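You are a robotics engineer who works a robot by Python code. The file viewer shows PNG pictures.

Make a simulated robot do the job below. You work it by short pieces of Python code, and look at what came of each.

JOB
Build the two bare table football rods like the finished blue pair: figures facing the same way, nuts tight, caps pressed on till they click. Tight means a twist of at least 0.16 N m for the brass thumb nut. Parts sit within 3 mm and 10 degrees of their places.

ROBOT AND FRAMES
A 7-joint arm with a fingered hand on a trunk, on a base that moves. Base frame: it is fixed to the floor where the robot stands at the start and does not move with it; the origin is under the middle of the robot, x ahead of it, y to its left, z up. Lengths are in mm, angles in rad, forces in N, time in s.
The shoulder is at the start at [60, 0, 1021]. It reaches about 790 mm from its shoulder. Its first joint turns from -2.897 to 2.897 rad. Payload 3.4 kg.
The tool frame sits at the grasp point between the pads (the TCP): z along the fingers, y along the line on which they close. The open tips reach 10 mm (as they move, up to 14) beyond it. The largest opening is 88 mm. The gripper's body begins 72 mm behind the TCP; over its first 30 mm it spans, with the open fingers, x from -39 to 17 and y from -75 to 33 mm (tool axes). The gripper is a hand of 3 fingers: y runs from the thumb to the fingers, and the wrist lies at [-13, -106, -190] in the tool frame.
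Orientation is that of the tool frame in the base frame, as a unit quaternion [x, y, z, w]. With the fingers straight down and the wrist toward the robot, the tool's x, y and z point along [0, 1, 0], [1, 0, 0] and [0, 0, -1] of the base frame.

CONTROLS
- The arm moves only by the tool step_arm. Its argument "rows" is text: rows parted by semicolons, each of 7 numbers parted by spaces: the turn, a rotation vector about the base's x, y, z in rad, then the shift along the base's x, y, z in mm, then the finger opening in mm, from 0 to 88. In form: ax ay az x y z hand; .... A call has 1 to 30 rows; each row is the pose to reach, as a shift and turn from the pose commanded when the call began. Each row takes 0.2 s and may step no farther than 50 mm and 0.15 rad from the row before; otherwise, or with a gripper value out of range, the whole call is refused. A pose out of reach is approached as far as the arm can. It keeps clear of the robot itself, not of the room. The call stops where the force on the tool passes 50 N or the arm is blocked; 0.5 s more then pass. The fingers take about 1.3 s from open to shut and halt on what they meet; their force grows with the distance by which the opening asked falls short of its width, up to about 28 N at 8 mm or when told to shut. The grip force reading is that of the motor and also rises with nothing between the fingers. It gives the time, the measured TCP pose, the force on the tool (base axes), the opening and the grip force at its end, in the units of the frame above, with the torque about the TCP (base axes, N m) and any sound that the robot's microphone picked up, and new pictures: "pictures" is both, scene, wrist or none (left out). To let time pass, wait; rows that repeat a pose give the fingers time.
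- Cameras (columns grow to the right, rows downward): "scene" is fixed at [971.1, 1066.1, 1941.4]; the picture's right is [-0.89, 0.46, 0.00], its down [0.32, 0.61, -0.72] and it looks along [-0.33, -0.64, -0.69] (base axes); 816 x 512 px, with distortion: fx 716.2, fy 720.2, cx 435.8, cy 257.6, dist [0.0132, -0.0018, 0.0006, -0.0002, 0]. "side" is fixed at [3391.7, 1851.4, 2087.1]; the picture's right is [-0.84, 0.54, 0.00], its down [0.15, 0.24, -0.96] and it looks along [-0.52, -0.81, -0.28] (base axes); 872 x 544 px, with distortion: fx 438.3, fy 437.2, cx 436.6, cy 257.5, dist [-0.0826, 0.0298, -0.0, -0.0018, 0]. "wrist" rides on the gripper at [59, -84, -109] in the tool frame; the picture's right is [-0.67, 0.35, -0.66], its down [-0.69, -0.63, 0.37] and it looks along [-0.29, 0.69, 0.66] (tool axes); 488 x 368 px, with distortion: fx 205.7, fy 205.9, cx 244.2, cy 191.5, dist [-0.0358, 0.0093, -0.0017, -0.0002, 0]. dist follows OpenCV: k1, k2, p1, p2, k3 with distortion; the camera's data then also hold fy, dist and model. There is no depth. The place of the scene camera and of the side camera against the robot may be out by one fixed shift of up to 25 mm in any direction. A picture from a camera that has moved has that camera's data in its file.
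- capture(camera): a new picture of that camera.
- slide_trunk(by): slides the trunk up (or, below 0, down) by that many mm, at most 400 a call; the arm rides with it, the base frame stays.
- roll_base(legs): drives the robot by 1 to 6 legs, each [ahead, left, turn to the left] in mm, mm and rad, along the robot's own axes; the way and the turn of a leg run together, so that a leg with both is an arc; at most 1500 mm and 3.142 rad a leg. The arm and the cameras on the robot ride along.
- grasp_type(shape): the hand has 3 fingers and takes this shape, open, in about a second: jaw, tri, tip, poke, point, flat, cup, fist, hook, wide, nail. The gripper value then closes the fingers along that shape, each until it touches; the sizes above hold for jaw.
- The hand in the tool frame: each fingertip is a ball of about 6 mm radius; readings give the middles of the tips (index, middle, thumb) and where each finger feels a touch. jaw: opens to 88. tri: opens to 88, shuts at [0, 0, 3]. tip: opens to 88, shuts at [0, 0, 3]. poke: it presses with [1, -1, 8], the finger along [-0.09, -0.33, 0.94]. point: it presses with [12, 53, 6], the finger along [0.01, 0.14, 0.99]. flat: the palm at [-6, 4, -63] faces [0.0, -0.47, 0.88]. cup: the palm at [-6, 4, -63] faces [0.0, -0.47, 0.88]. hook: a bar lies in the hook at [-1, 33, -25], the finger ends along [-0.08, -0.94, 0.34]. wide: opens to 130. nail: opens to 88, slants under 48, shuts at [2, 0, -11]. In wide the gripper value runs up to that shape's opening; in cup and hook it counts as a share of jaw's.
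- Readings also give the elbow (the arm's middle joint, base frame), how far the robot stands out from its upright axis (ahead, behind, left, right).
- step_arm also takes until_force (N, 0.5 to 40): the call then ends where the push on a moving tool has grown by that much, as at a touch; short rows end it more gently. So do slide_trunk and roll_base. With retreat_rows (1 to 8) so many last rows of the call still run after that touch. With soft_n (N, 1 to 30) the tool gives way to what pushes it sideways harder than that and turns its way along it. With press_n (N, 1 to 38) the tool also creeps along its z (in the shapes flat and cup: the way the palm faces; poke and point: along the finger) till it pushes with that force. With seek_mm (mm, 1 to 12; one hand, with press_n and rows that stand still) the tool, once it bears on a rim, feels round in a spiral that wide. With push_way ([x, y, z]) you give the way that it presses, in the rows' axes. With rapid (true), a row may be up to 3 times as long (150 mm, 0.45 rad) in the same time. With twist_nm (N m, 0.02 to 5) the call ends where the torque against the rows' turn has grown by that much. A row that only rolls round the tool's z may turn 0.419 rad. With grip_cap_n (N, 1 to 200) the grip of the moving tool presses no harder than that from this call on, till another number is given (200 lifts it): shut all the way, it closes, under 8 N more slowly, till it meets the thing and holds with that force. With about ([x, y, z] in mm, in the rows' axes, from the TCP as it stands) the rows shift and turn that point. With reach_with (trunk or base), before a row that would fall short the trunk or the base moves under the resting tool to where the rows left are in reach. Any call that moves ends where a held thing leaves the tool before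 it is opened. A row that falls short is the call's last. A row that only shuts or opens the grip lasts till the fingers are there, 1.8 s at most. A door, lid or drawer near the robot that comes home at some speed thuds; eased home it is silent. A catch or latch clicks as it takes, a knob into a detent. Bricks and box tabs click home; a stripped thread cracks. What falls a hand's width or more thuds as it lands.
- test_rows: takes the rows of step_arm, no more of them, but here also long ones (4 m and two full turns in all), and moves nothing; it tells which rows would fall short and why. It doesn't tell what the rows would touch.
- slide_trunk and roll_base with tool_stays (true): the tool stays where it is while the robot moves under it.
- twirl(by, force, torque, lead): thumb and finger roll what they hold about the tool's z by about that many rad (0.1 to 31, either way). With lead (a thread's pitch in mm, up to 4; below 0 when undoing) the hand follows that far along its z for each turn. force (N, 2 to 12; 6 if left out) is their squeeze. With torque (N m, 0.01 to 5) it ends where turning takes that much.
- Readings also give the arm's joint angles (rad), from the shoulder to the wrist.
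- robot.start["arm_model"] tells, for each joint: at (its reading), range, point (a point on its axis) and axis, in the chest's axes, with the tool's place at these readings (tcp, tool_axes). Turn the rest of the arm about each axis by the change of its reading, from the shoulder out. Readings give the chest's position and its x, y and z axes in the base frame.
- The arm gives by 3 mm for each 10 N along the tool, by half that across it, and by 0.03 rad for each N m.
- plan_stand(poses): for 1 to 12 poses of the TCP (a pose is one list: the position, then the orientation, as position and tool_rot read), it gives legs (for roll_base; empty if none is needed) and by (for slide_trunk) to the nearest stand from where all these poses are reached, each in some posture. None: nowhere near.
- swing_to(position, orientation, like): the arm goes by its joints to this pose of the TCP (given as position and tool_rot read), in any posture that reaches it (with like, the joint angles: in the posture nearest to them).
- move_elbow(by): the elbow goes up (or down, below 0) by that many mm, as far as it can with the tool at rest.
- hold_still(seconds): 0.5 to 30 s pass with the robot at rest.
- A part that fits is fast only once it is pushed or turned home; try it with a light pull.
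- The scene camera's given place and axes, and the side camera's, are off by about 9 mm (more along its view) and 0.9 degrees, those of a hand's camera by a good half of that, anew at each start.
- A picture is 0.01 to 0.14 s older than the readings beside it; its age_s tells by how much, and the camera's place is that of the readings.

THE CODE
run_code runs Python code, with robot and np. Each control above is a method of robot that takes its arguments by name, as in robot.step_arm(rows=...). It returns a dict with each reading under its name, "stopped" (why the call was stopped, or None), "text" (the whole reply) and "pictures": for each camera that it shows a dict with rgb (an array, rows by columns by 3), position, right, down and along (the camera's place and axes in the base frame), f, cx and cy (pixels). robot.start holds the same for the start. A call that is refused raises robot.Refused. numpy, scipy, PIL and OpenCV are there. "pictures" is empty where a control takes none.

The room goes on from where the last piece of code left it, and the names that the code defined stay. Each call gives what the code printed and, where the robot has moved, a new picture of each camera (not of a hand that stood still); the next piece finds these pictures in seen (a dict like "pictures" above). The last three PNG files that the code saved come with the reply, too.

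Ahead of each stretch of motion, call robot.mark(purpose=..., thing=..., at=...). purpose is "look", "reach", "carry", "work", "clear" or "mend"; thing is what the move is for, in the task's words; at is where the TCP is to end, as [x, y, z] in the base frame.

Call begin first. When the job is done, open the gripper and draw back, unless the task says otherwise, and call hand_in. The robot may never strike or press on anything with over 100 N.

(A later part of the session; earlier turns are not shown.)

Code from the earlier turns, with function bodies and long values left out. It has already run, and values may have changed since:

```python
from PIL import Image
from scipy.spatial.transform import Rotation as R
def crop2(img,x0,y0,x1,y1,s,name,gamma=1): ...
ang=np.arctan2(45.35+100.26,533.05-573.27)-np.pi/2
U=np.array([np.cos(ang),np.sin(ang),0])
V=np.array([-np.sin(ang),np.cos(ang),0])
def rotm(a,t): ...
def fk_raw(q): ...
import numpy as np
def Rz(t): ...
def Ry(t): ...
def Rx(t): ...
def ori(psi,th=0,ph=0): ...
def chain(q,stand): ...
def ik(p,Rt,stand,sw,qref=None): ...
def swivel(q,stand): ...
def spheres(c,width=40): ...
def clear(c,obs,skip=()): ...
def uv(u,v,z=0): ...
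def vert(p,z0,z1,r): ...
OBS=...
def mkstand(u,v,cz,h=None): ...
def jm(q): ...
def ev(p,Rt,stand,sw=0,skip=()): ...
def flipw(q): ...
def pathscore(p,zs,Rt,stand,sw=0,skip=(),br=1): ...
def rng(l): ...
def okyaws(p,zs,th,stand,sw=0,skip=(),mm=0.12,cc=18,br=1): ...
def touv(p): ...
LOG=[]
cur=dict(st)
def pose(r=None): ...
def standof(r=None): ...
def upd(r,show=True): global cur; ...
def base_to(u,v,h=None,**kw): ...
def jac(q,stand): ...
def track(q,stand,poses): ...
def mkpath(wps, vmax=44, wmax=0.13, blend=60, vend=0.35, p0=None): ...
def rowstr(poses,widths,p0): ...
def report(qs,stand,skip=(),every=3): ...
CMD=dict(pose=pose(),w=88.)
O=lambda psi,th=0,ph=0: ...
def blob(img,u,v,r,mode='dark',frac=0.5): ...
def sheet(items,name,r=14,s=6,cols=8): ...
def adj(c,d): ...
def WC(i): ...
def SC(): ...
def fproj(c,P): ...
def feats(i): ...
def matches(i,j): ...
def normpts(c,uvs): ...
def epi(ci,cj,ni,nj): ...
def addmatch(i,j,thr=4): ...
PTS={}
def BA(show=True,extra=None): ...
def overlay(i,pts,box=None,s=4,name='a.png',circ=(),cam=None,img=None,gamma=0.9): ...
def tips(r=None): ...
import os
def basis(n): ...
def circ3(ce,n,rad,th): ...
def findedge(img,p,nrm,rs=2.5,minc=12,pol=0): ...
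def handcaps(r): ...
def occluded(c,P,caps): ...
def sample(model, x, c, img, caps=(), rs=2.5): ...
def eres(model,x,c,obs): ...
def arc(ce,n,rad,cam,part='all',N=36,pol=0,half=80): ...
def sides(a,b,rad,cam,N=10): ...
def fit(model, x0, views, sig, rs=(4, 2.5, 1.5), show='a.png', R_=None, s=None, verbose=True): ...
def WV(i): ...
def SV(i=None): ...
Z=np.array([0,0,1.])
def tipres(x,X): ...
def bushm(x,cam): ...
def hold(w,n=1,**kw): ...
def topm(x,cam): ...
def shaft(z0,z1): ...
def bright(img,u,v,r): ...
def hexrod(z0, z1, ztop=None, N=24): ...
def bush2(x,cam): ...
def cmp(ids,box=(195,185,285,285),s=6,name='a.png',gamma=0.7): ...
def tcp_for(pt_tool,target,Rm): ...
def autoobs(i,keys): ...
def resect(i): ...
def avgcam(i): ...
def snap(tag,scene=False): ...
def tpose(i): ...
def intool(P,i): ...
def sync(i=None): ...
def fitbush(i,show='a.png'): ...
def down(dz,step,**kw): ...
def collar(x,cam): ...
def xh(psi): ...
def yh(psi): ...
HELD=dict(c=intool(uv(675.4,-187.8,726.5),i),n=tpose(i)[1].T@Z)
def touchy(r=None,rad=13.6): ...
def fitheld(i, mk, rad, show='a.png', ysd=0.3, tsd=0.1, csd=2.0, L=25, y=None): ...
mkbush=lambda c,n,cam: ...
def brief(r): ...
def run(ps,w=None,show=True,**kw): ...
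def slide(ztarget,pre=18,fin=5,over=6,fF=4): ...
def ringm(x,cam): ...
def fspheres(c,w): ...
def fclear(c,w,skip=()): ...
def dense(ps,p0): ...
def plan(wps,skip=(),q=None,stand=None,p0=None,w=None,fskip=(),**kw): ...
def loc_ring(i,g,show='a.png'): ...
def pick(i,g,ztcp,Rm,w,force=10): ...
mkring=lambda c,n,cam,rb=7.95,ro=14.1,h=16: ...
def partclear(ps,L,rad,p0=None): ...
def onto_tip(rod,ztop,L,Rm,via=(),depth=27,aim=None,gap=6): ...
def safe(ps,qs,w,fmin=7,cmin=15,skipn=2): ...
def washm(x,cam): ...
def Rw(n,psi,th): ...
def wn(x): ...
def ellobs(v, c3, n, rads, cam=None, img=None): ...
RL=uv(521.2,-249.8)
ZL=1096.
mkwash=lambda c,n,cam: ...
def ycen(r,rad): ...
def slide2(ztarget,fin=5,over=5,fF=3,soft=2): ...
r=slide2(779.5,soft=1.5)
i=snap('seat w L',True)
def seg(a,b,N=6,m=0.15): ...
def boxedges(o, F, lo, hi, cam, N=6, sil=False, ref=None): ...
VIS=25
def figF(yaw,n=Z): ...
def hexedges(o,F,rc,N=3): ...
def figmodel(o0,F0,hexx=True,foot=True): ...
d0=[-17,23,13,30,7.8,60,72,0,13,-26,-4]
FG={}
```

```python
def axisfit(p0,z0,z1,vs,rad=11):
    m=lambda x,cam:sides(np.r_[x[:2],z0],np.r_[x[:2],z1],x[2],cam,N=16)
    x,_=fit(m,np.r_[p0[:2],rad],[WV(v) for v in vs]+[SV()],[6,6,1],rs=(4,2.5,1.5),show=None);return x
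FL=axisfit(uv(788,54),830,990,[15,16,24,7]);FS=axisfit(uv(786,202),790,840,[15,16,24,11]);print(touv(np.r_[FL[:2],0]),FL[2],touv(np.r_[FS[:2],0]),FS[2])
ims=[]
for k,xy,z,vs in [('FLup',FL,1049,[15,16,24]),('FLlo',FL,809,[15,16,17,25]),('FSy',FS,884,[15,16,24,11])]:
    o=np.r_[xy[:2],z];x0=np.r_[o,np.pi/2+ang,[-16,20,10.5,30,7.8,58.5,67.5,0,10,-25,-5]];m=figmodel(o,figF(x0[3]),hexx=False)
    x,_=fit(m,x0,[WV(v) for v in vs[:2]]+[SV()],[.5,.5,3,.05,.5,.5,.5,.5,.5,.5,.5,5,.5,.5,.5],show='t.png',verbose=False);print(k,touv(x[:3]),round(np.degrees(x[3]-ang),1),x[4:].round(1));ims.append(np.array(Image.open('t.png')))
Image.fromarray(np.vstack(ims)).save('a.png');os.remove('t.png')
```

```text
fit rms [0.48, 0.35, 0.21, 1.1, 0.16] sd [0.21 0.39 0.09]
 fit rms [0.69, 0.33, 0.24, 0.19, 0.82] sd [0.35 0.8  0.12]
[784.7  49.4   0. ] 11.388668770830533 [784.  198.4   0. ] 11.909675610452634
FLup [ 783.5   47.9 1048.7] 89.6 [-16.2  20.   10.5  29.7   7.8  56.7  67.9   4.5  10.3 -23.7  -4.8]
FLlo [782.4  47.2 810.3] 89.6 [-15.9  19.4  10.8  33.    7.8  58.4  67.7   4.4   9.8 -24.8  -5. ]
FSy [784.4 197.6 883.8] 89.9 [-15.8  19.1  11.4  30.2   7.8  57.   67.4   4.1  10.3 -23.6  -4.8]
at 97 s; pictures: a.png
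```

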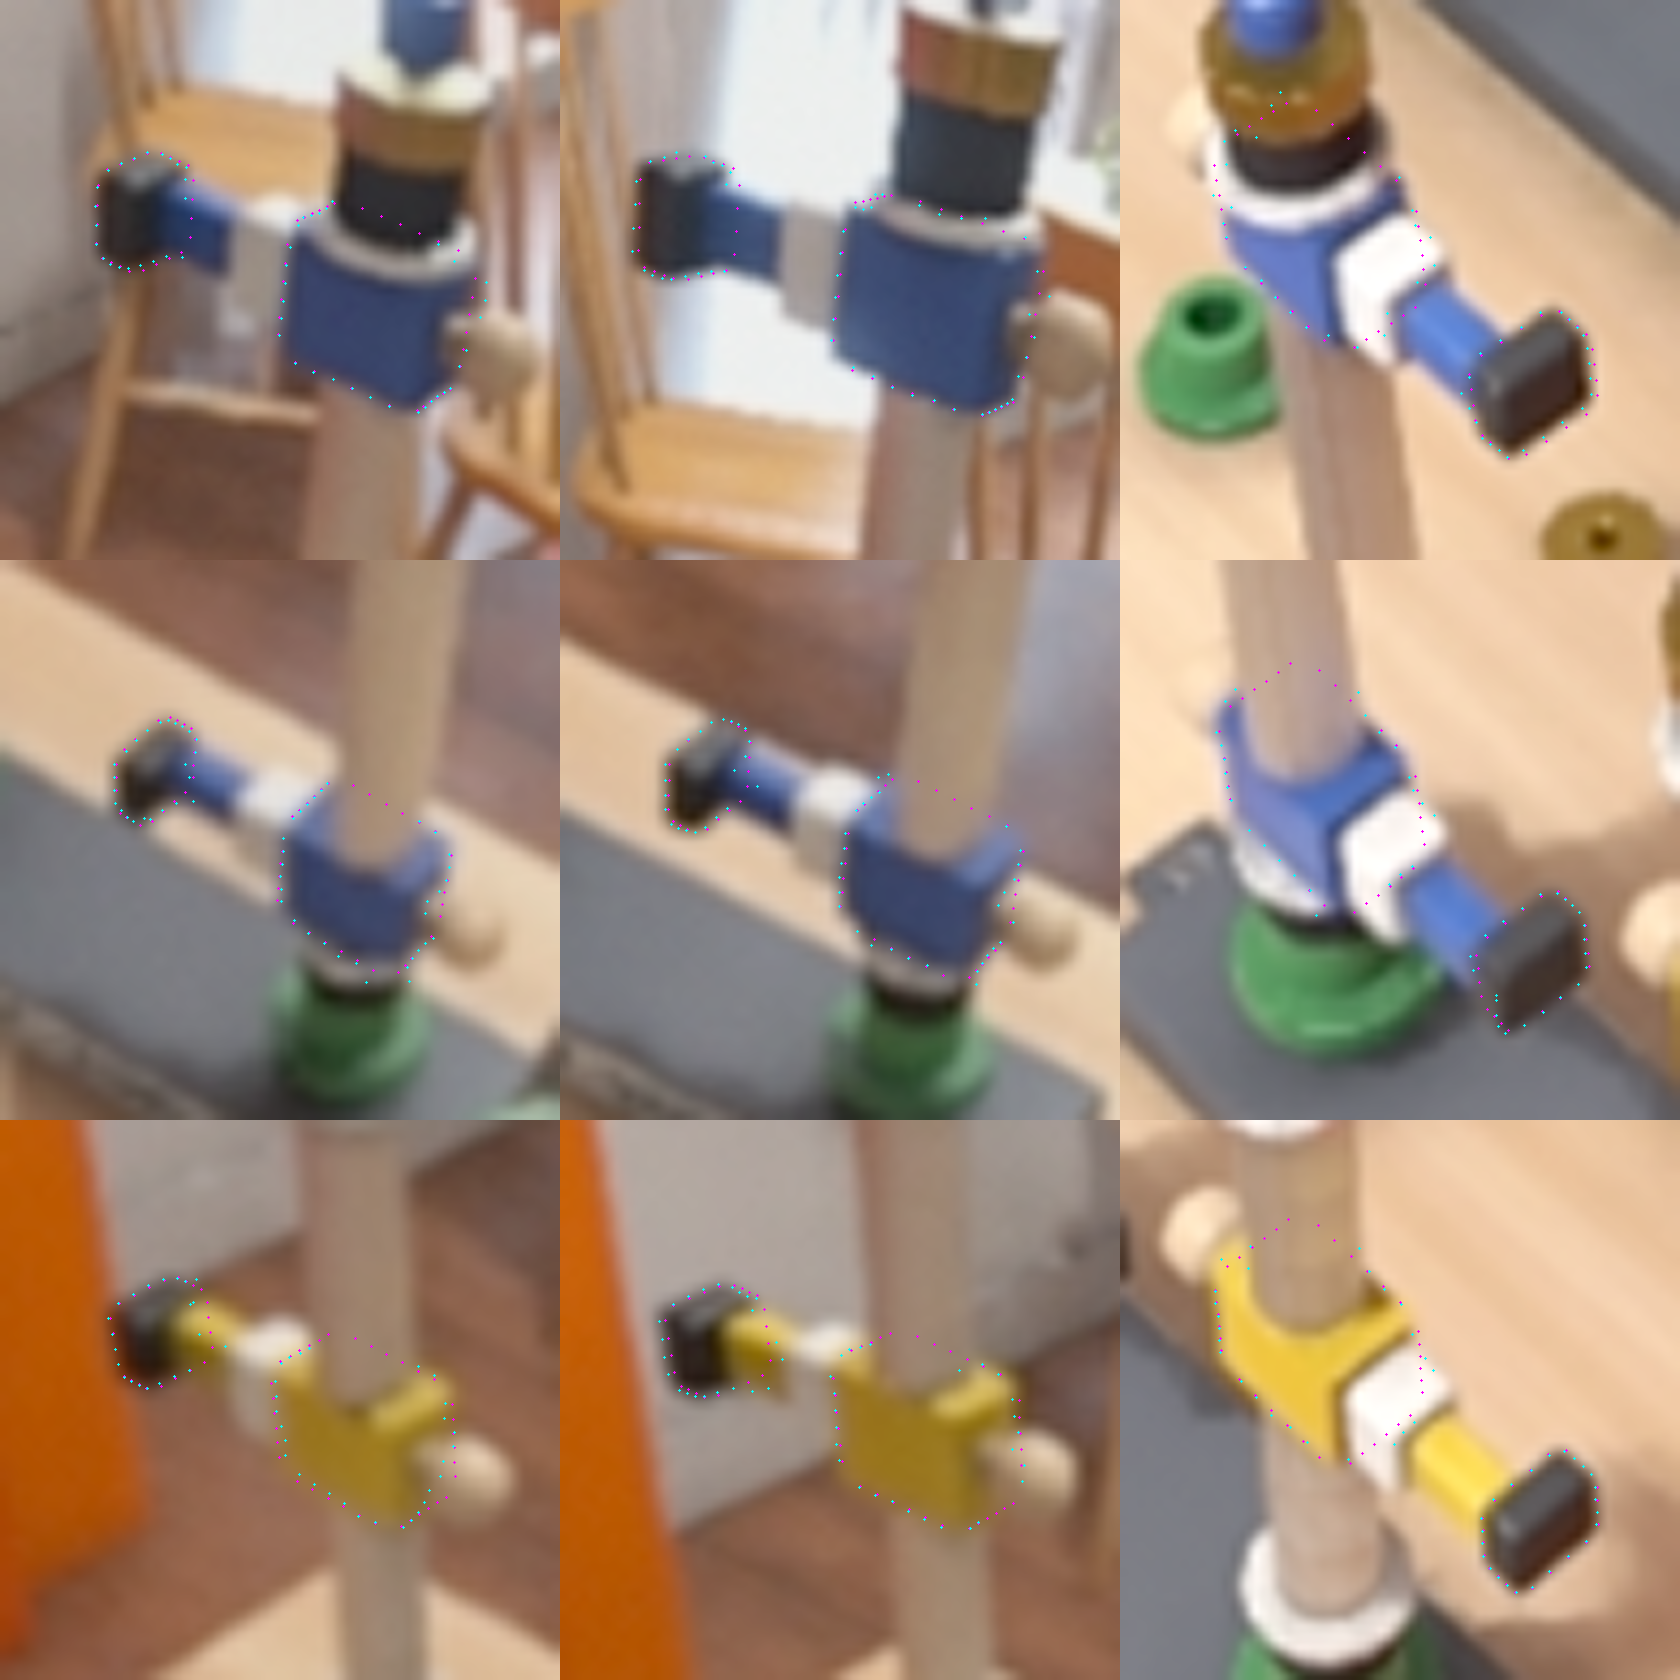

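```python
OBS['FL']=vert(FL,730,1104,18);OBS['FS']=vert(FS,730,1014,18);OBS['FLf']=(np.r_[FL[:2],1035]-30*V,np.r_[FL[:2],1035]+60*V,18)
OBS['Lstack']=vert(RL,735,762,16)
sync(i);p,Rm=CMD['pose'];g=PTS['r1'].copy()
ps,qs=plan([(p-50*xh(20)+[0,0,10],O(19,31)),(np.r_[g[:2],775]+10*xh(16),O(16.5,33)),(np.r_[g[:2],758],O(16.5,33))],w=52,blend=30)
ps2,qs2=plan([(np.r_[g[:2],724],O(16.5,33))],q=qs[-1],p0=ps[-1],w=40)
safe(ps,qs,52)
robot.mark(purpose='clear',thing='white washer',at=list(p-50*xh(20)+[0,0,10]))
r=hold(52)
robot.mark(purpose='reach',thing='red figure',at=[g[0],g[1],724])
r=run(ps,w=list(np.clip(np.linspace(30,80,len(ps)),52,80)))
r=upd(robot.grasp_type(shape='jaw'));CMD['w']=88
i=snap('abover1',True)
FD=[-16,19.5,10.8,30,7.8,57.5,67.7,4.3,10.1,-24.5,-5]
def locfig(i,o,yaw,show='a.png',zsd=.1):
    x0=np.r_[o,yaw,FD];m=figmodel(o,figF(yaw))
    x,_=fit(m,x0,[WV(i)],[2,2,zsd,.1]+[.4]*11,show=show,verbose=False);print(touv(x[:3]),round(np.degrees(x[3]-ang),1),x[4:].round(1),'tcp',touv(tpose(i)[0]));return x
xf=locfig(i,np.r_[g[:2],731],FG['r1'][3])
crop2(LOG[i]['s']['rgb'],335,230,415,320,8,'b.png',0.8)
```

```text
rows 7 minclear (39, 'L', 'hand') at 0 jm 0.73 at 0 min|q6| 0.79 end q [ 0.77  1.24 -0.16  1.25  1.09  1.2  -1.65] sw -0.16 maxdq 0.12
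   fingers (14, 'Lstack') at 0 [21, 46, 65, 84, 92, 98, 98]
 rows 2 minclear (115, 'tC', 'hand') at 1 jm 0.7 at 1 min|q6| 1.18 end q [ 0.78  1.35 -0.15  1.16  1.1   1.18 -1.66] sw -0.16 maxdq 0.04
   fingers (102, 'tC') at 0 [102, 102]
t 99.0 uv [ 523.2 -251.6  777.9] F [-0.1, 0.0, -1.0] w 50.5 0.1 q [ 0.49  0.9   0.08  1.9   1.39  0.75 -1.88] sw 0.07 cz 1081.6 
t 101.4 uv [ 501.5 -465.4  759.3] F [-0.1, -0.6, 0.8] w 79.6 0.0 q [ 0.79  1.24 -0.14  1.25  1.06  1.19 -1.64] sw -0.14 cz 1081.6 
t 102.3 stop None uv [ 501.5 -465.4  759.4] F [-0.9, 0.1, -0.5] w 79.5 0.1 q [ 0.79  1.24 -0.14  1.25  1.06  1.19 -1.64] sw -0.14 cz 1081.6
[ 500.8 -466.1  731. ] 105.3 [-16.4  19.3  11.   29.9   7.9  57.8  67.7   4.4  10.3 -24.6  -4.8] tcp [ 501.4 -466.6  759.9]
at 103 s; pictures: scene, wrist, side, a.png, b.png
```

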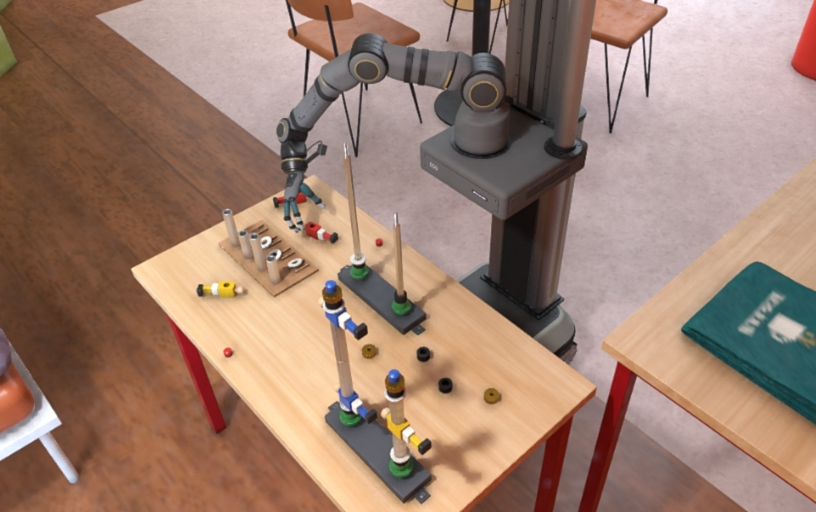

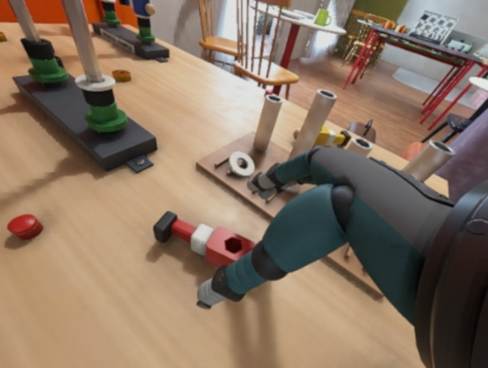

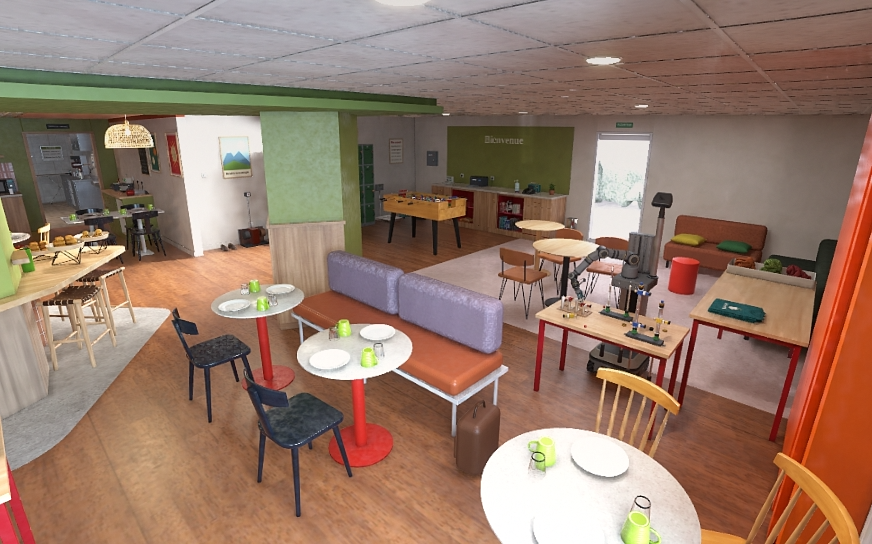

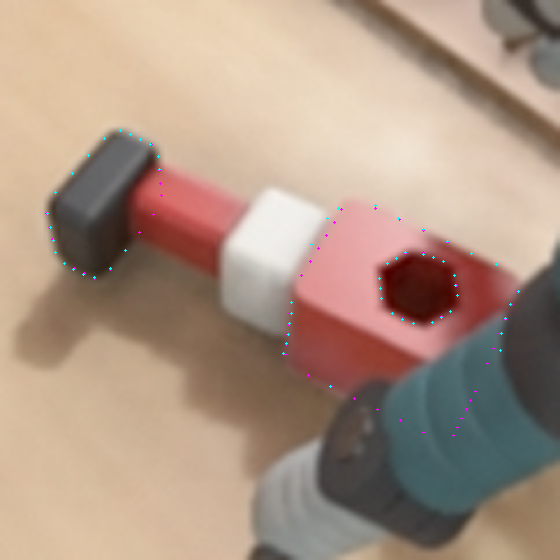

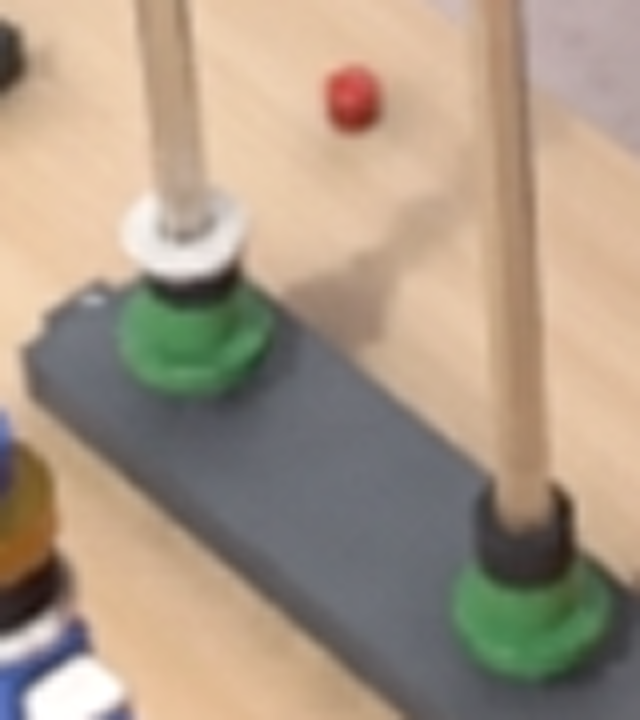

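```python
def pickfig(i,xf,th=33,force=12,z=724):
    psi=np.degrees(xf[3]-ang)-90;Rm=O(psi,th);g=np.r_[xf[:2],z]+1.5*xh(psi)+0.7*yh(psi);sync(i)
    ps=mkpath([(g,Rm)],vmax=20,p0=CMD['pose']);r=run(ps,w=[max(38,w) for w in np.linspace(60,20,len(ps))])
    r=hold(0,grip_cap_n=force);print('   tips',r['fingertips'],'touch',r.get('touch'));j=snap('gripfig')
    HELD.clear();HELD.update(c=intool(xf[:3],j),F=tpose(j)[1].T@figF(xf[3]));HELD['n']=HELD['F'][:,2];return j
def fitfig(i,show='a.png',hexx=True,ysd=0.3):
    p,Rm=tpose(i);F0=HELD['F'];c0=HELD['c'].copy()
    t=np.array([a for a in LOG[i]['r']['touch'] if a is not None]);c0[1]=(t[t[:,1]>0,1].mean()+t[t[:,1]<0,1].mean())/2
    def m(x,cam):
        o=p+Rm@x[:3];F=Rm@R.from_rotvec(x[3:6]).as_matrix()@F0;ref=(cam-(p+Rm@c0))@(Rm@F0);d=FD
        out=boxedges(o,F,[d[0],-d[2],-d[3]],[d[1],d[2],0],cam,ref=ref,sil=True)+boxedges(o,F,[d[5],d[7]-d[8],d[9]],[d[6],d[7]+d[8],d[10]],cam,N=5,ref=ref-[65,0,-15],sil=True)
        out.append(seg(o+F@[d[0],d[2],0],o+F@[d[1],d[2],0]));out.append(seg(o+F@[d[1],-d[2],0],o+F@[d[1],d[2],0]))
        return out+(hexedges(o,F,d[4],4) if hexx else [])
    x,_=fit(m,np.r_[c0,0,0,0],[WV(i)],[2,ysd/3,2,.05,.1,.1],show=show,verbose=False)
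    HELD['c']=x[:3];HELD['F']=R.from_rotvec(x[3:6]).as_matrix()@F0;HELD['n']=HELD['F'][:,2];F=Rm@HELD['F'];top=p+Rm@x[:3]
    print('ytouch',round(c0[1],2),'top',touv(top),'bottom',touv(top-30*F[:,2]),'yaw',round(np.degrees(np.arctan2(F[:,0]@V,F[:,0]@U)),1),'tool',x[:3].round(2),'lean',np.degrees([np.arctan2(HELD['n'][0],-HELD['n'][2]),np.arcsin(HELD['n'][1])]).round(1),'tcp',touv(p))
FD=[-16.3,19.3,11,30,7.9,57.7,67.7,4.4,10.2,-24.6,-4.8]
i=pickfig(i,xf);fitfig(i)
```

```text
t 106.0 uv [ 500.7 -464.   724.1] F [-0.2, -0.2, -0.1] w 37.3 0.1 q [ 0.78  1.34 -0.14  1.19  1.1   1.16 -1.67] sw -0.15 cz 1079.1 
t 107.5 uv [ 500.7 -463.8  724.1] F [1.1, 0.5, 0.0] w 18.6 12.4 q [ 0.78  1.34 -0.14  1.19  1.1   1.16 -1.67] sw -0.15 cz 1079.1 
   tips [[4.8, 14.4, 2.6], [-9.1, 13.5, 2.8], [-0.2, -17.3, 1.9]] touch [[4.5, 9.6, 3.8], [-8.8, 9.7, 3.5], [-0.6, -13.1, 1.9]]
ytouch -1.73 top [ 499.9 -467.3  730.3] bottom [ 500.2 -467.   700.3] yaw 103.9 tool [ 1.06 -1.73 -6.7 ] lean [32.8 -0.6] tcp [ 500.8 -464.1  724.1]
at 107 s; pictures: scene, wrist, side, a.png
```

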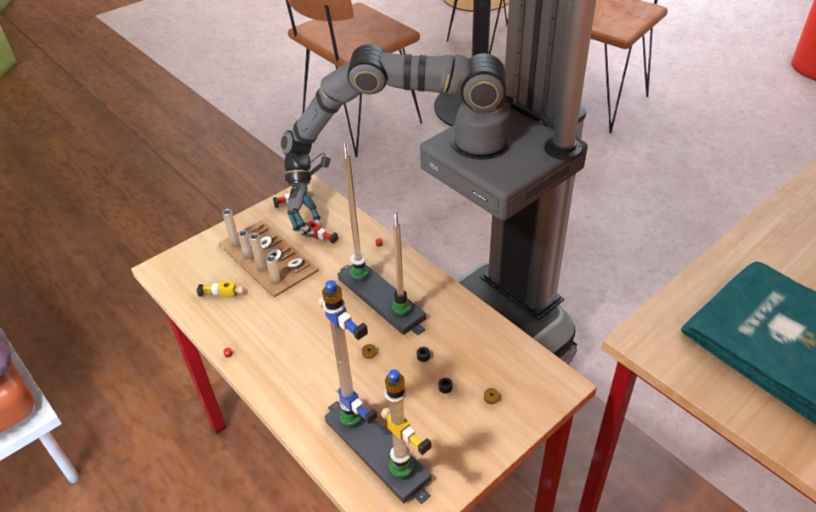

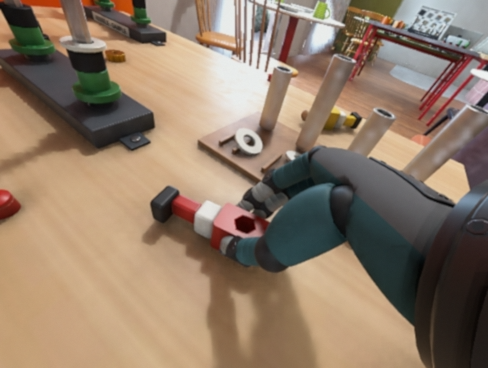

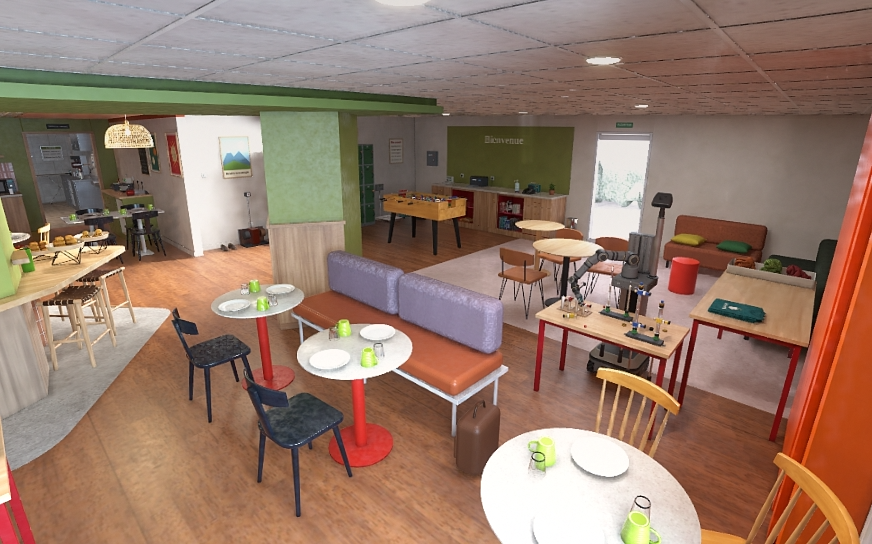

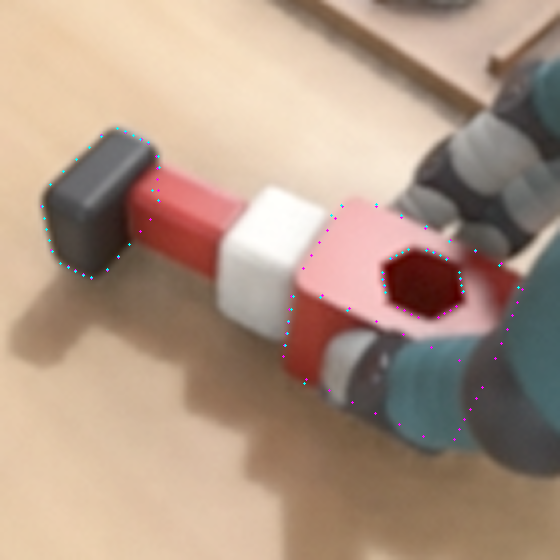

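```python
def fithex(i,show='b.png'):
    p,Rm=tpose(i);F=Rm@HELD['F'];c0=HELD['c'].copy()
    x,_=fit(lambda x,cam:hexedges(p+Rm@x[:3],F,x[3],5),np.r_[c0,7.9],[WV(i)],[2,.05,2,.3],show=show,verbose=False,rs=(2.5,1.5))
    print('hex moved',(x[:3]-c0).round(2),'rc',round(x[3],2),'top',touv(p+Rm@x[:3]));HELD['c']=x[:3]
fithex(i)
FT=figF(np.pi/2+ang)
robot.mark(purpose='carry',thing='red figure onto the long rod',at=[RL[0],RL[1],802])
sync(i);p,Rm=CMD['pose'];Rt=FT@HELD['F'].T;a=tcp_for(HELD['c']-30*HELD['n'],RL+[0,0,ZL+18],Rt);print(touv(a))
ps,qs=plan([(p+Z*70,Rm),(uv(515,-385,1130),Rt),(a+Z*16-10*V,Rt),(a,Rt)],w=20,blend=45)
def figclear(ps):
    out=[]
    for p,Rm in dense(ps,CMD['pose']):
        o=p+Rm@HELD['c'];F=Rm@HELD['F'];best=1e9
        for v,rad in [((-26,0,-15),10),((-6,0,-12),16),((8,0,-18),16),((30,0,-15),14),((45,0,-15),8),((62,4,-15),15)]:
            c=o+F@np.array(v,float)
            for nm,(a_,b,r_) in OBS.items():
                ab=b-a_;s=np.clip((c-a_)@ab/(ab@ab),0,1);best=min(best,np.linalg.norm(c-a_-s*ab)-r_-rad)
        out.append(round(best))
    print('   fig',out[2::3],min(out));return min(out)
assert figclear(ps)>7
r=run(ps);i=snap('figaboveL',True);print(r['fingertips'],r.get('touch'));fitfig(i);fithex(i)
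```

```text
hex moved [-0.08 -0.    0.1 ] rc 7.97 top [ 499.9 -467.3  730.1]
[ 522.8 -247.  1137.9]
 rows 15 minclear (88, 'L', 'hand') at 14 jm 0.62 at 14 min|q6| 1.01 end q [ 0.32 -0.11 -0.07  1.95  0.85  1.01 -0.59] sw 0.01 maxdq 0.14
   fingers (29, 'L') at 14 [108, 108, 112, 127, 150, 154, 145, 137, 128, 118, 99, 70, 50, 40, 29]
   fig [93, 106, 125, 121, 111, 100, 90, 80, 69, 57, 39, 21, 27, 22, 11] 11
t 111.4 uv [ 523.  -244.7 1136.7] F [-0.7, 0.0, -1.0] w 16.9 12.4 q [ 0.34 -0.1  -0.05  1.95  0.85  1.   -0.59] sw 0.01 cz 1079.6 
[[4.1, 13.0, 5.0], [-9.1, 12.9, 3.4], [-0.2, -17.3, 1.9]] [[5.4, 9.8, 3.8], [-9.0, 9.5, 3.4], [-0.7, -12.7, 2.5]]
ytouch -1.52 top [ 521.4 -248.3 1143.2] bottom [ 521.7 -249.4 1113.2] yaw 90.8 tool [ 1.   -1.54 -6.59] lean [34.9 -1.1] tcp [ 522.8 -245.6 1137.1]
hex moved [-0.2  -0.    0.27] rc 8.05 top [ 521.4 -248.4 1142.9]
at 111 s; pictures: scene, wrist, side, a.png, b.png
```

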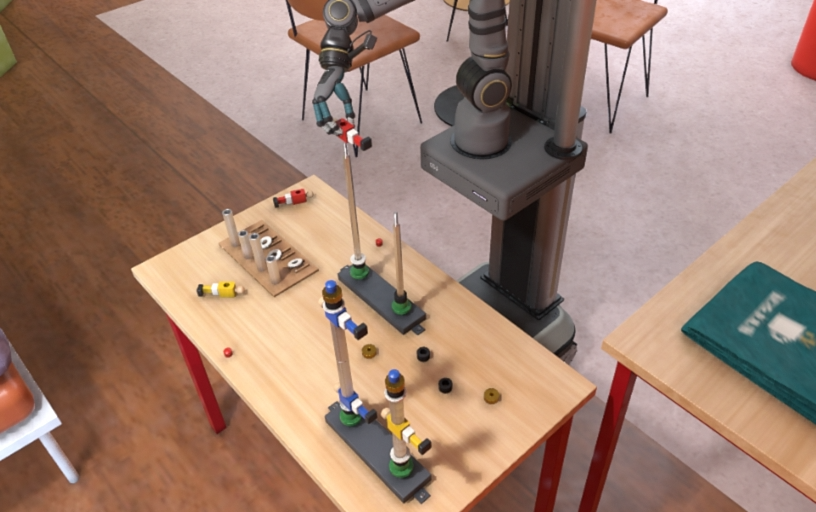

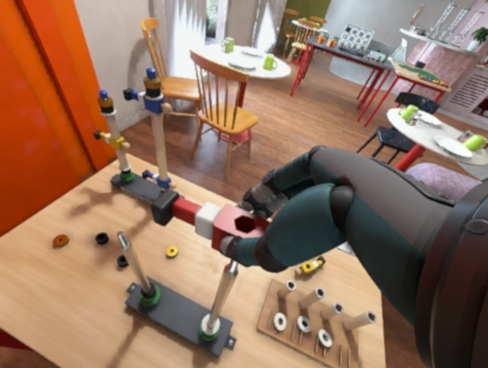

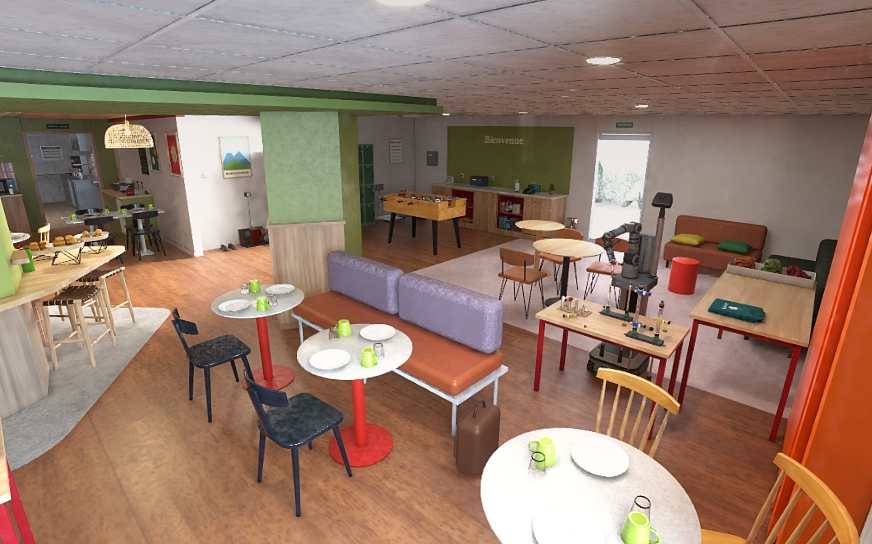

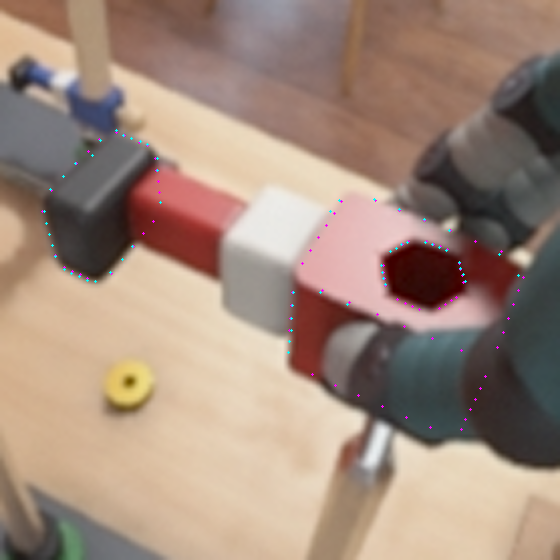

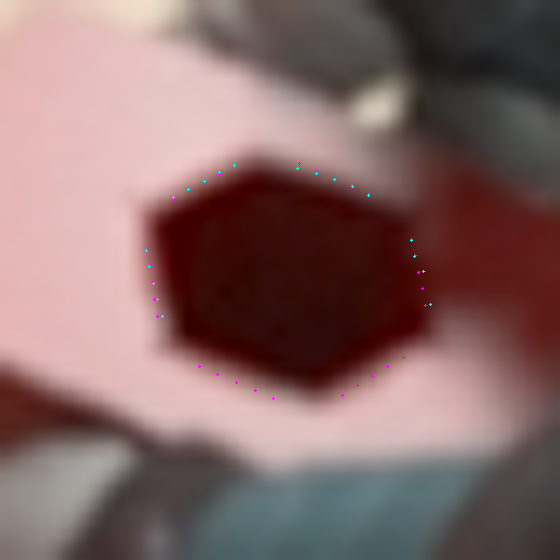

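```python
sync(i);Rt=FT@HELD['F'].T;r=onto_tip(RL,ZL,30,Rt,aim=26,depth=26)
r=down(25,5,until_force=6,soft_n=1.5);i=snap('figshoulder');brief(r);fitfig(i,hexx=False)
```

```text
rows 4 minclear (49, 'L', 'hand') at 3 jm 0.51 at 3 min|q6| 0.93 end q [ 0.34 -0.06 -0.07  2.05  0.95  0.93 -0.72] sw 0.0 maxdq 0.04
t 112.7 uv [ 522.5 -247.7 1093.1] F [-0.2, 0.1, -0.2] w 16.9 11.7 q [ 0.34 -0.05 -0.07  2.05  0.95  0.93 -0.72] sw 0.0 cz 1079.6 
t 114.2 uv [ 522.7 -246.2 1068.7] F [-0.4, 0.0, -0.1] w 16.9 12.3 q [ 0.34 -0.02 -0.07  2.1   1.01  0.89 -0.81] sw 0.0 cz 1080.4 
   stop: - | sound: [] tips [[4.1, 13.0, 5.0], [-8.8, 13.9, 3.5], [-0.2, -17.3, 1.9]] touch [[3.3, 10.1, 4.0], [-9.0, 10.5, 3.0], [0.4, -13.1, 2.1]]
ytouch -1.4 top [ 521.4 -249.  1078. ] bottom [ 519.  -250.7 1048.1] yaw 89.1 tool [ 3.42 -1.38 -8.13] lean [38.   3.4] tcp [ 522.6 -247.2 1069.3]
at 114 s; pictures: scene, wrist, side, a.png
```

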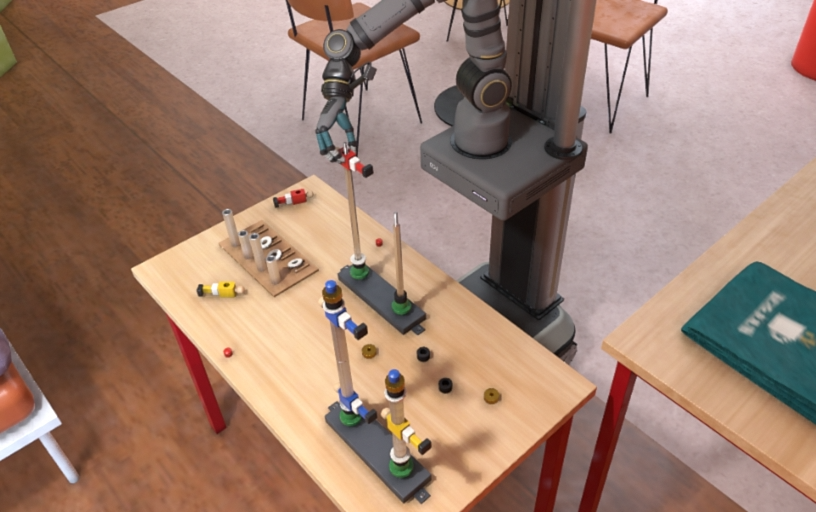

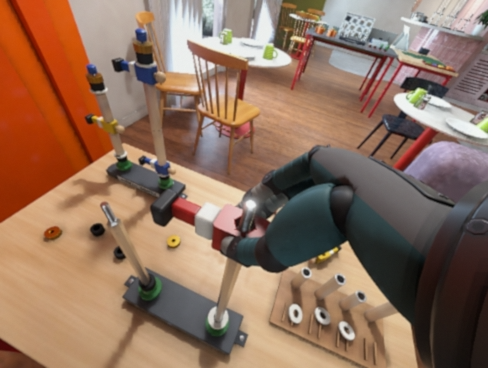

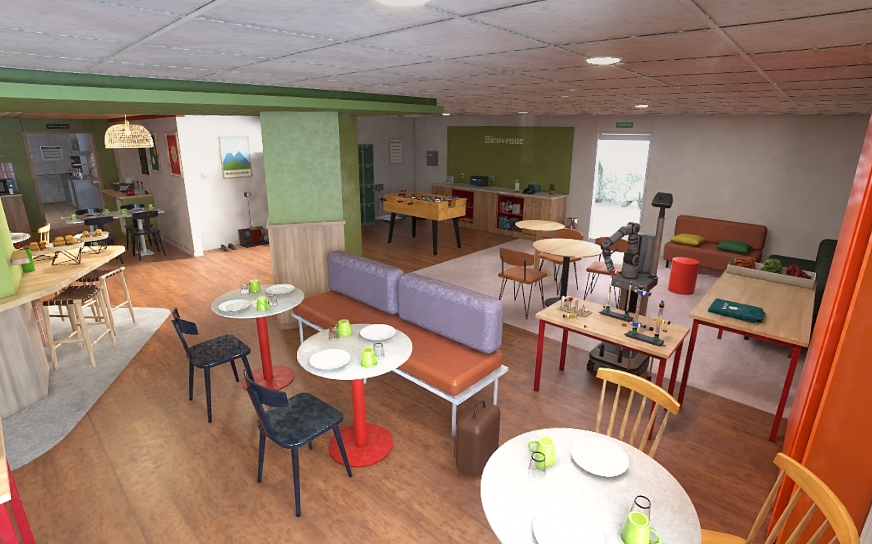

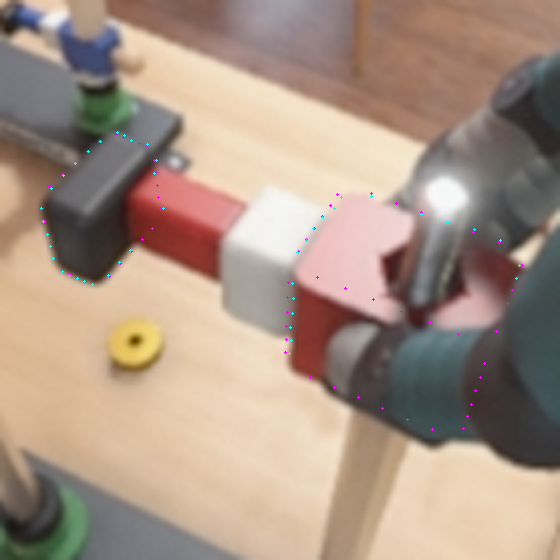

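```python
r=slide2(802.5,fF=4,soft=1.5);i=snap('seat r1',True);brief(r)
def tubem(x,cam):
    c=x[:3];return [arc(c,Z,x[3],cam,N=24),arc(c,Z,x[4],cam,'far',N=30,half=85)]+sides(c-Z*4,c-Z*60,x[4],cam,N=8)
TP={}
ifig=[k for k,l in enumerate(LOG) if l['tag']=='abover1'][0]
for k,vs in dict(tD=[26,27,29,ifig],tC=[26,27,29],tB=[3,ifig,ifig+1],tA=[3,ifig,ifig+1]).items():
    x,_=fit(tubem,np.r_[PTS[k],8.2,11],[WV(v) for v in vs],[2,2,2,.5,.5],show='a.png' if k=='tD' else None,rs=(2.5,1.5));TP[k]=x;print(k,touv(x[:3]),x[3:].round(2))
```

```text
rows 10 minclear (17, 'L', 'hand') at 1 jm 0.34 at 4 min|q6| 0.73 end q [ 0.41  0.74 -0.    2.13  1.81  0.75 -1.91] sw -0.0 maxdq 0.14
t 116.7 uv [ 522.4 -247.2  808.1] F [0.9, 0.9, -0.2] w 16.7 12.0 q [ 0.41  0.74 -0.    2.13  1.81  0.75 -1.91] sw -0.0 cz 1080.4 
t 117.8 uv [ 523.4 -247.3  803.7] F [0.5, 1.1, 1.2] w 16.8 12.3 q [ 0.41  0.76 -0.    2.12  1.82  0.75 -1.92] sw -0.0 cz 1080.3 | STOP stopped in row 3: the force on the tool changed by as much as was asked; the commanded pos
   stop: stopped in row 3: the force on the tool  | sound: [] tips [[4.4, 12.5, 3.3], [-9.2, 13.2, 2.6], [-0.2, -17.3, 1.9]] touch [[4.2, 9.8, 2.5], [-9.3, 9.8, 2.2], [0.4, -12.8, 1.6]]
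 fit rms [0.56, 0.46, 0.49, 1.04] sd [0.24 0.08 0.1  0.07 0.06]
tD [ 666.4 -564.8  813.8] [ 7.54 11.24]
 fit rms [0.37, 0.47, 0.34] sd [0.22 0.05 0.18 0.05 0.05]
tC [ 665.6 -505.7  785.4] [ 7.82 10.89]
 fit rms [0.15, 0.69, 0.83] sd [0.12 0.09 0.08 0.09 0.08]
tB [ 669.7 -446.3  813.2] [ 7.76 11.37]
 fit rms [0.16, 0.76, 0.54] sd [0.15 0.16 0.15 0.09 0.12]
tA [ 670.3 -386.4  782.8] [ 7.65 11.4 ]
at 118 s; pictures: scene, wrist, side, a.png
```

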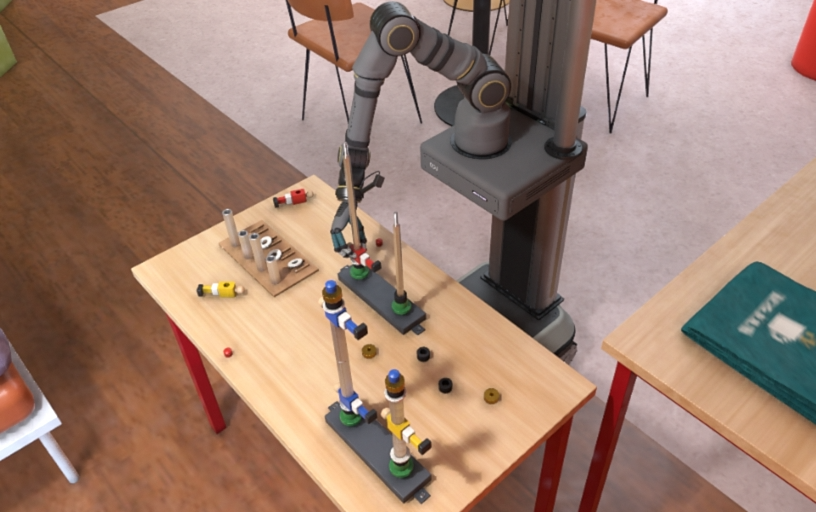

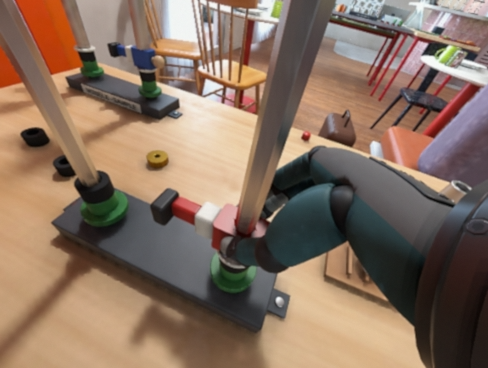

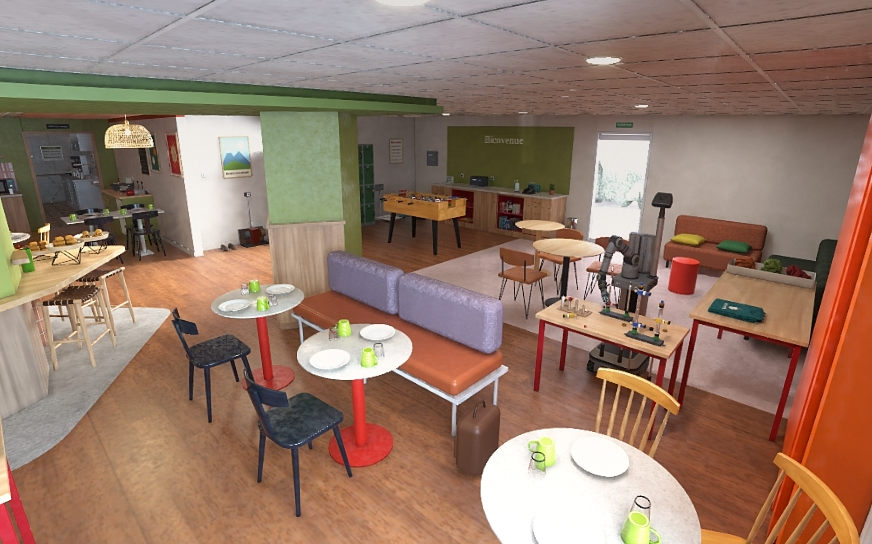

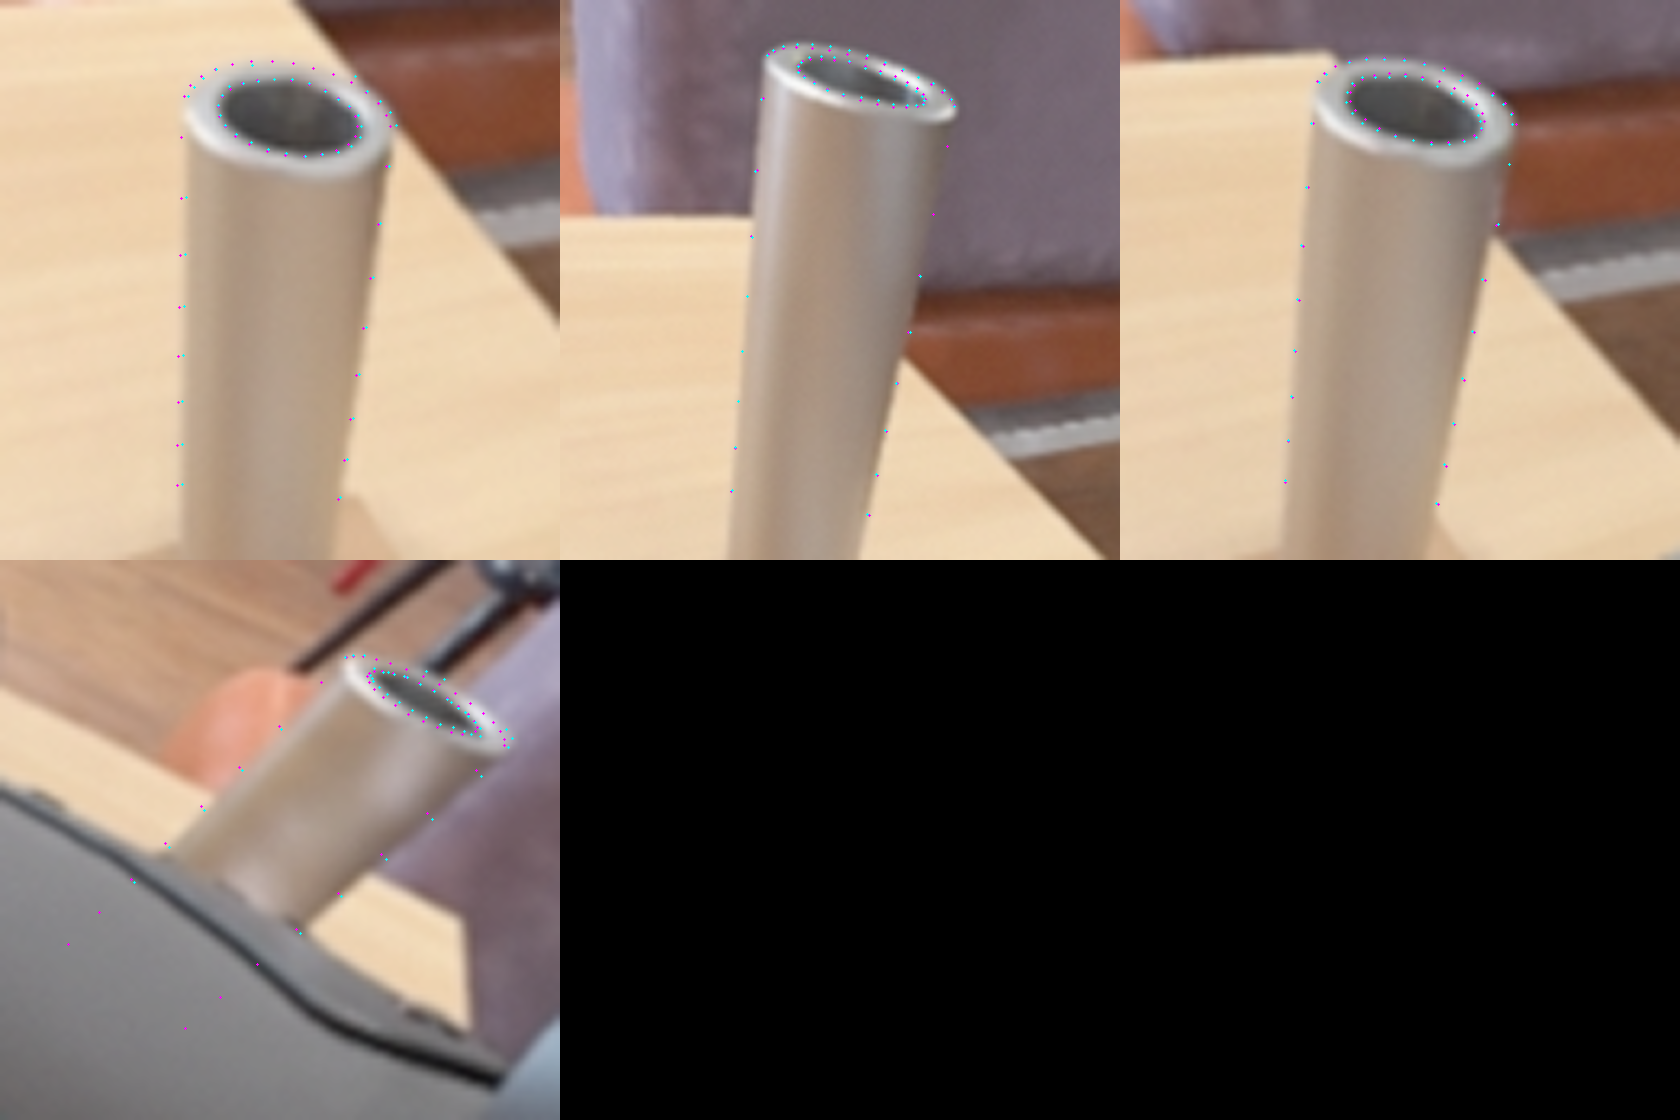

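```python
OBS['Lstack']=vert(RL,735,795,16);OBS['Lfig1']=(RL+[0,0,794]-24*V,RL+[0,0,794]+60*V,11)
sync(i);p,Rm=CMD['pose'];g=uv(667.3,-565.3,788);psi=-38
ps,qs=plan([(p-40*xh(1)+[0,0,28],O(0,34)),(uv(560,-480,850),O(-25,35)),(g+[0,0,48]-22*xh(psi),O(psi,35)),(g+[0,0,26]-5*xh(psi),O(psi,35))],w=46,blend=35)
ps2,qs2=plan([(g,O(psi,35))],q=qs[-1],p0=ps[-1],w=40)
ps3,qs3=plan([(g+[0,0,120],O(psi,35)),(uv(545,-330,1195),O(10,31)),(RL+[0,0,1200],O(15,30))],q=qs2[-1],p0=ps2[-1],w=20,skip=('tD',))
```

```text
rows 11 minclear (36, 'L', 'hand') at 0 jm 0.45 at 0 min|q6| 0.68 end q [ 0.62  1.26 -0.26  1.01  1.53  0.68 -0.94] sw -0.25 maxdq 0.24
   fingers (8, 'Lstack') at 0 [16, 36, 65, 82, 75, 76, 54, 24, 18, 18, 12]
 rows 2 minclear (31, 'tD', 'hand') at 1 jm 0.73 at 1 min|q6| 0.65 end q [ 0.63  1.33 -0.24  0.96  1.55  0.65 -0.97] sw -0.24 maxdq 0.03
   fingers (9, 'tD') at 0 [9, 9]
 rows 15 minclear (109, 'tC', 'hand') at 0 jm 0.63 at 11 min|q6| 0.67 end q [ 0.14 -0.01 -0.27  1.63  0.79  1.31 -0.63] sw 0.0 maxdq 0.12
   fingers (36, 'tC') at 0 [43, 75, 109, 137, 158, 178, 205, 182, 154, 130, 116, 110, 99, 90, 89]
at 118 s; pictures: none, as the robot has not moved
```

```python
robot.mark(purpose='clear',thing='red figure',at=list(p-40*xh(1)+[0,0,28]))
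r=hold(46)
robot.mark(purpose='reach',thing='long spacer tube',at=list(g))
r=run(ps);i=snap('abovetD',True)
def loctube(i,c0,show='a.png',zsd=0.3):
    m=lambda x,cam:[arc(x[:3],Z,7.8,cam,N=28),arc(x[:3],Z,11.1,cam,'far',N=30,half=85)]+sides(x[:3]-Z*4,x[:3]-Z*70,11.1,cam,N=12)
    x,_=fit(m,c0,[WV(i)],[2,2,zsd],show=show,rs=(3,2,1.5));print(touv(x),'tcp',touv(tpose(i)[0]));return x
gt=loctube(i,uv(667.3,-565.3,812.7))
```

```text
t 119.2 uv [ 523.2 -247.1  803.5] F [0.4, 0.3, 0.5] w 43.5 0.2 q [ 0.41  0.76 -0.    2.12  1.82  0.74 -1.92] sw -0.0 cz 1080.4 
t 122.4 uv [ 664.2 -568.1  813.3] F [0.0, -1.2, -0.6] w 43.9 0.1 q [ 0.63  1.25 -0.23  1.02  1.52  0.67 -0.96] sw -0.23 cz 1080.4 
 fit rms [0.32] sd [0.25 0.08 0.35]
[ 667.4 -566.4  812.8] tcp [ 664.1 -568.6  813.2]
at 122 s; pictures: scene, wrist, side, a.png
```

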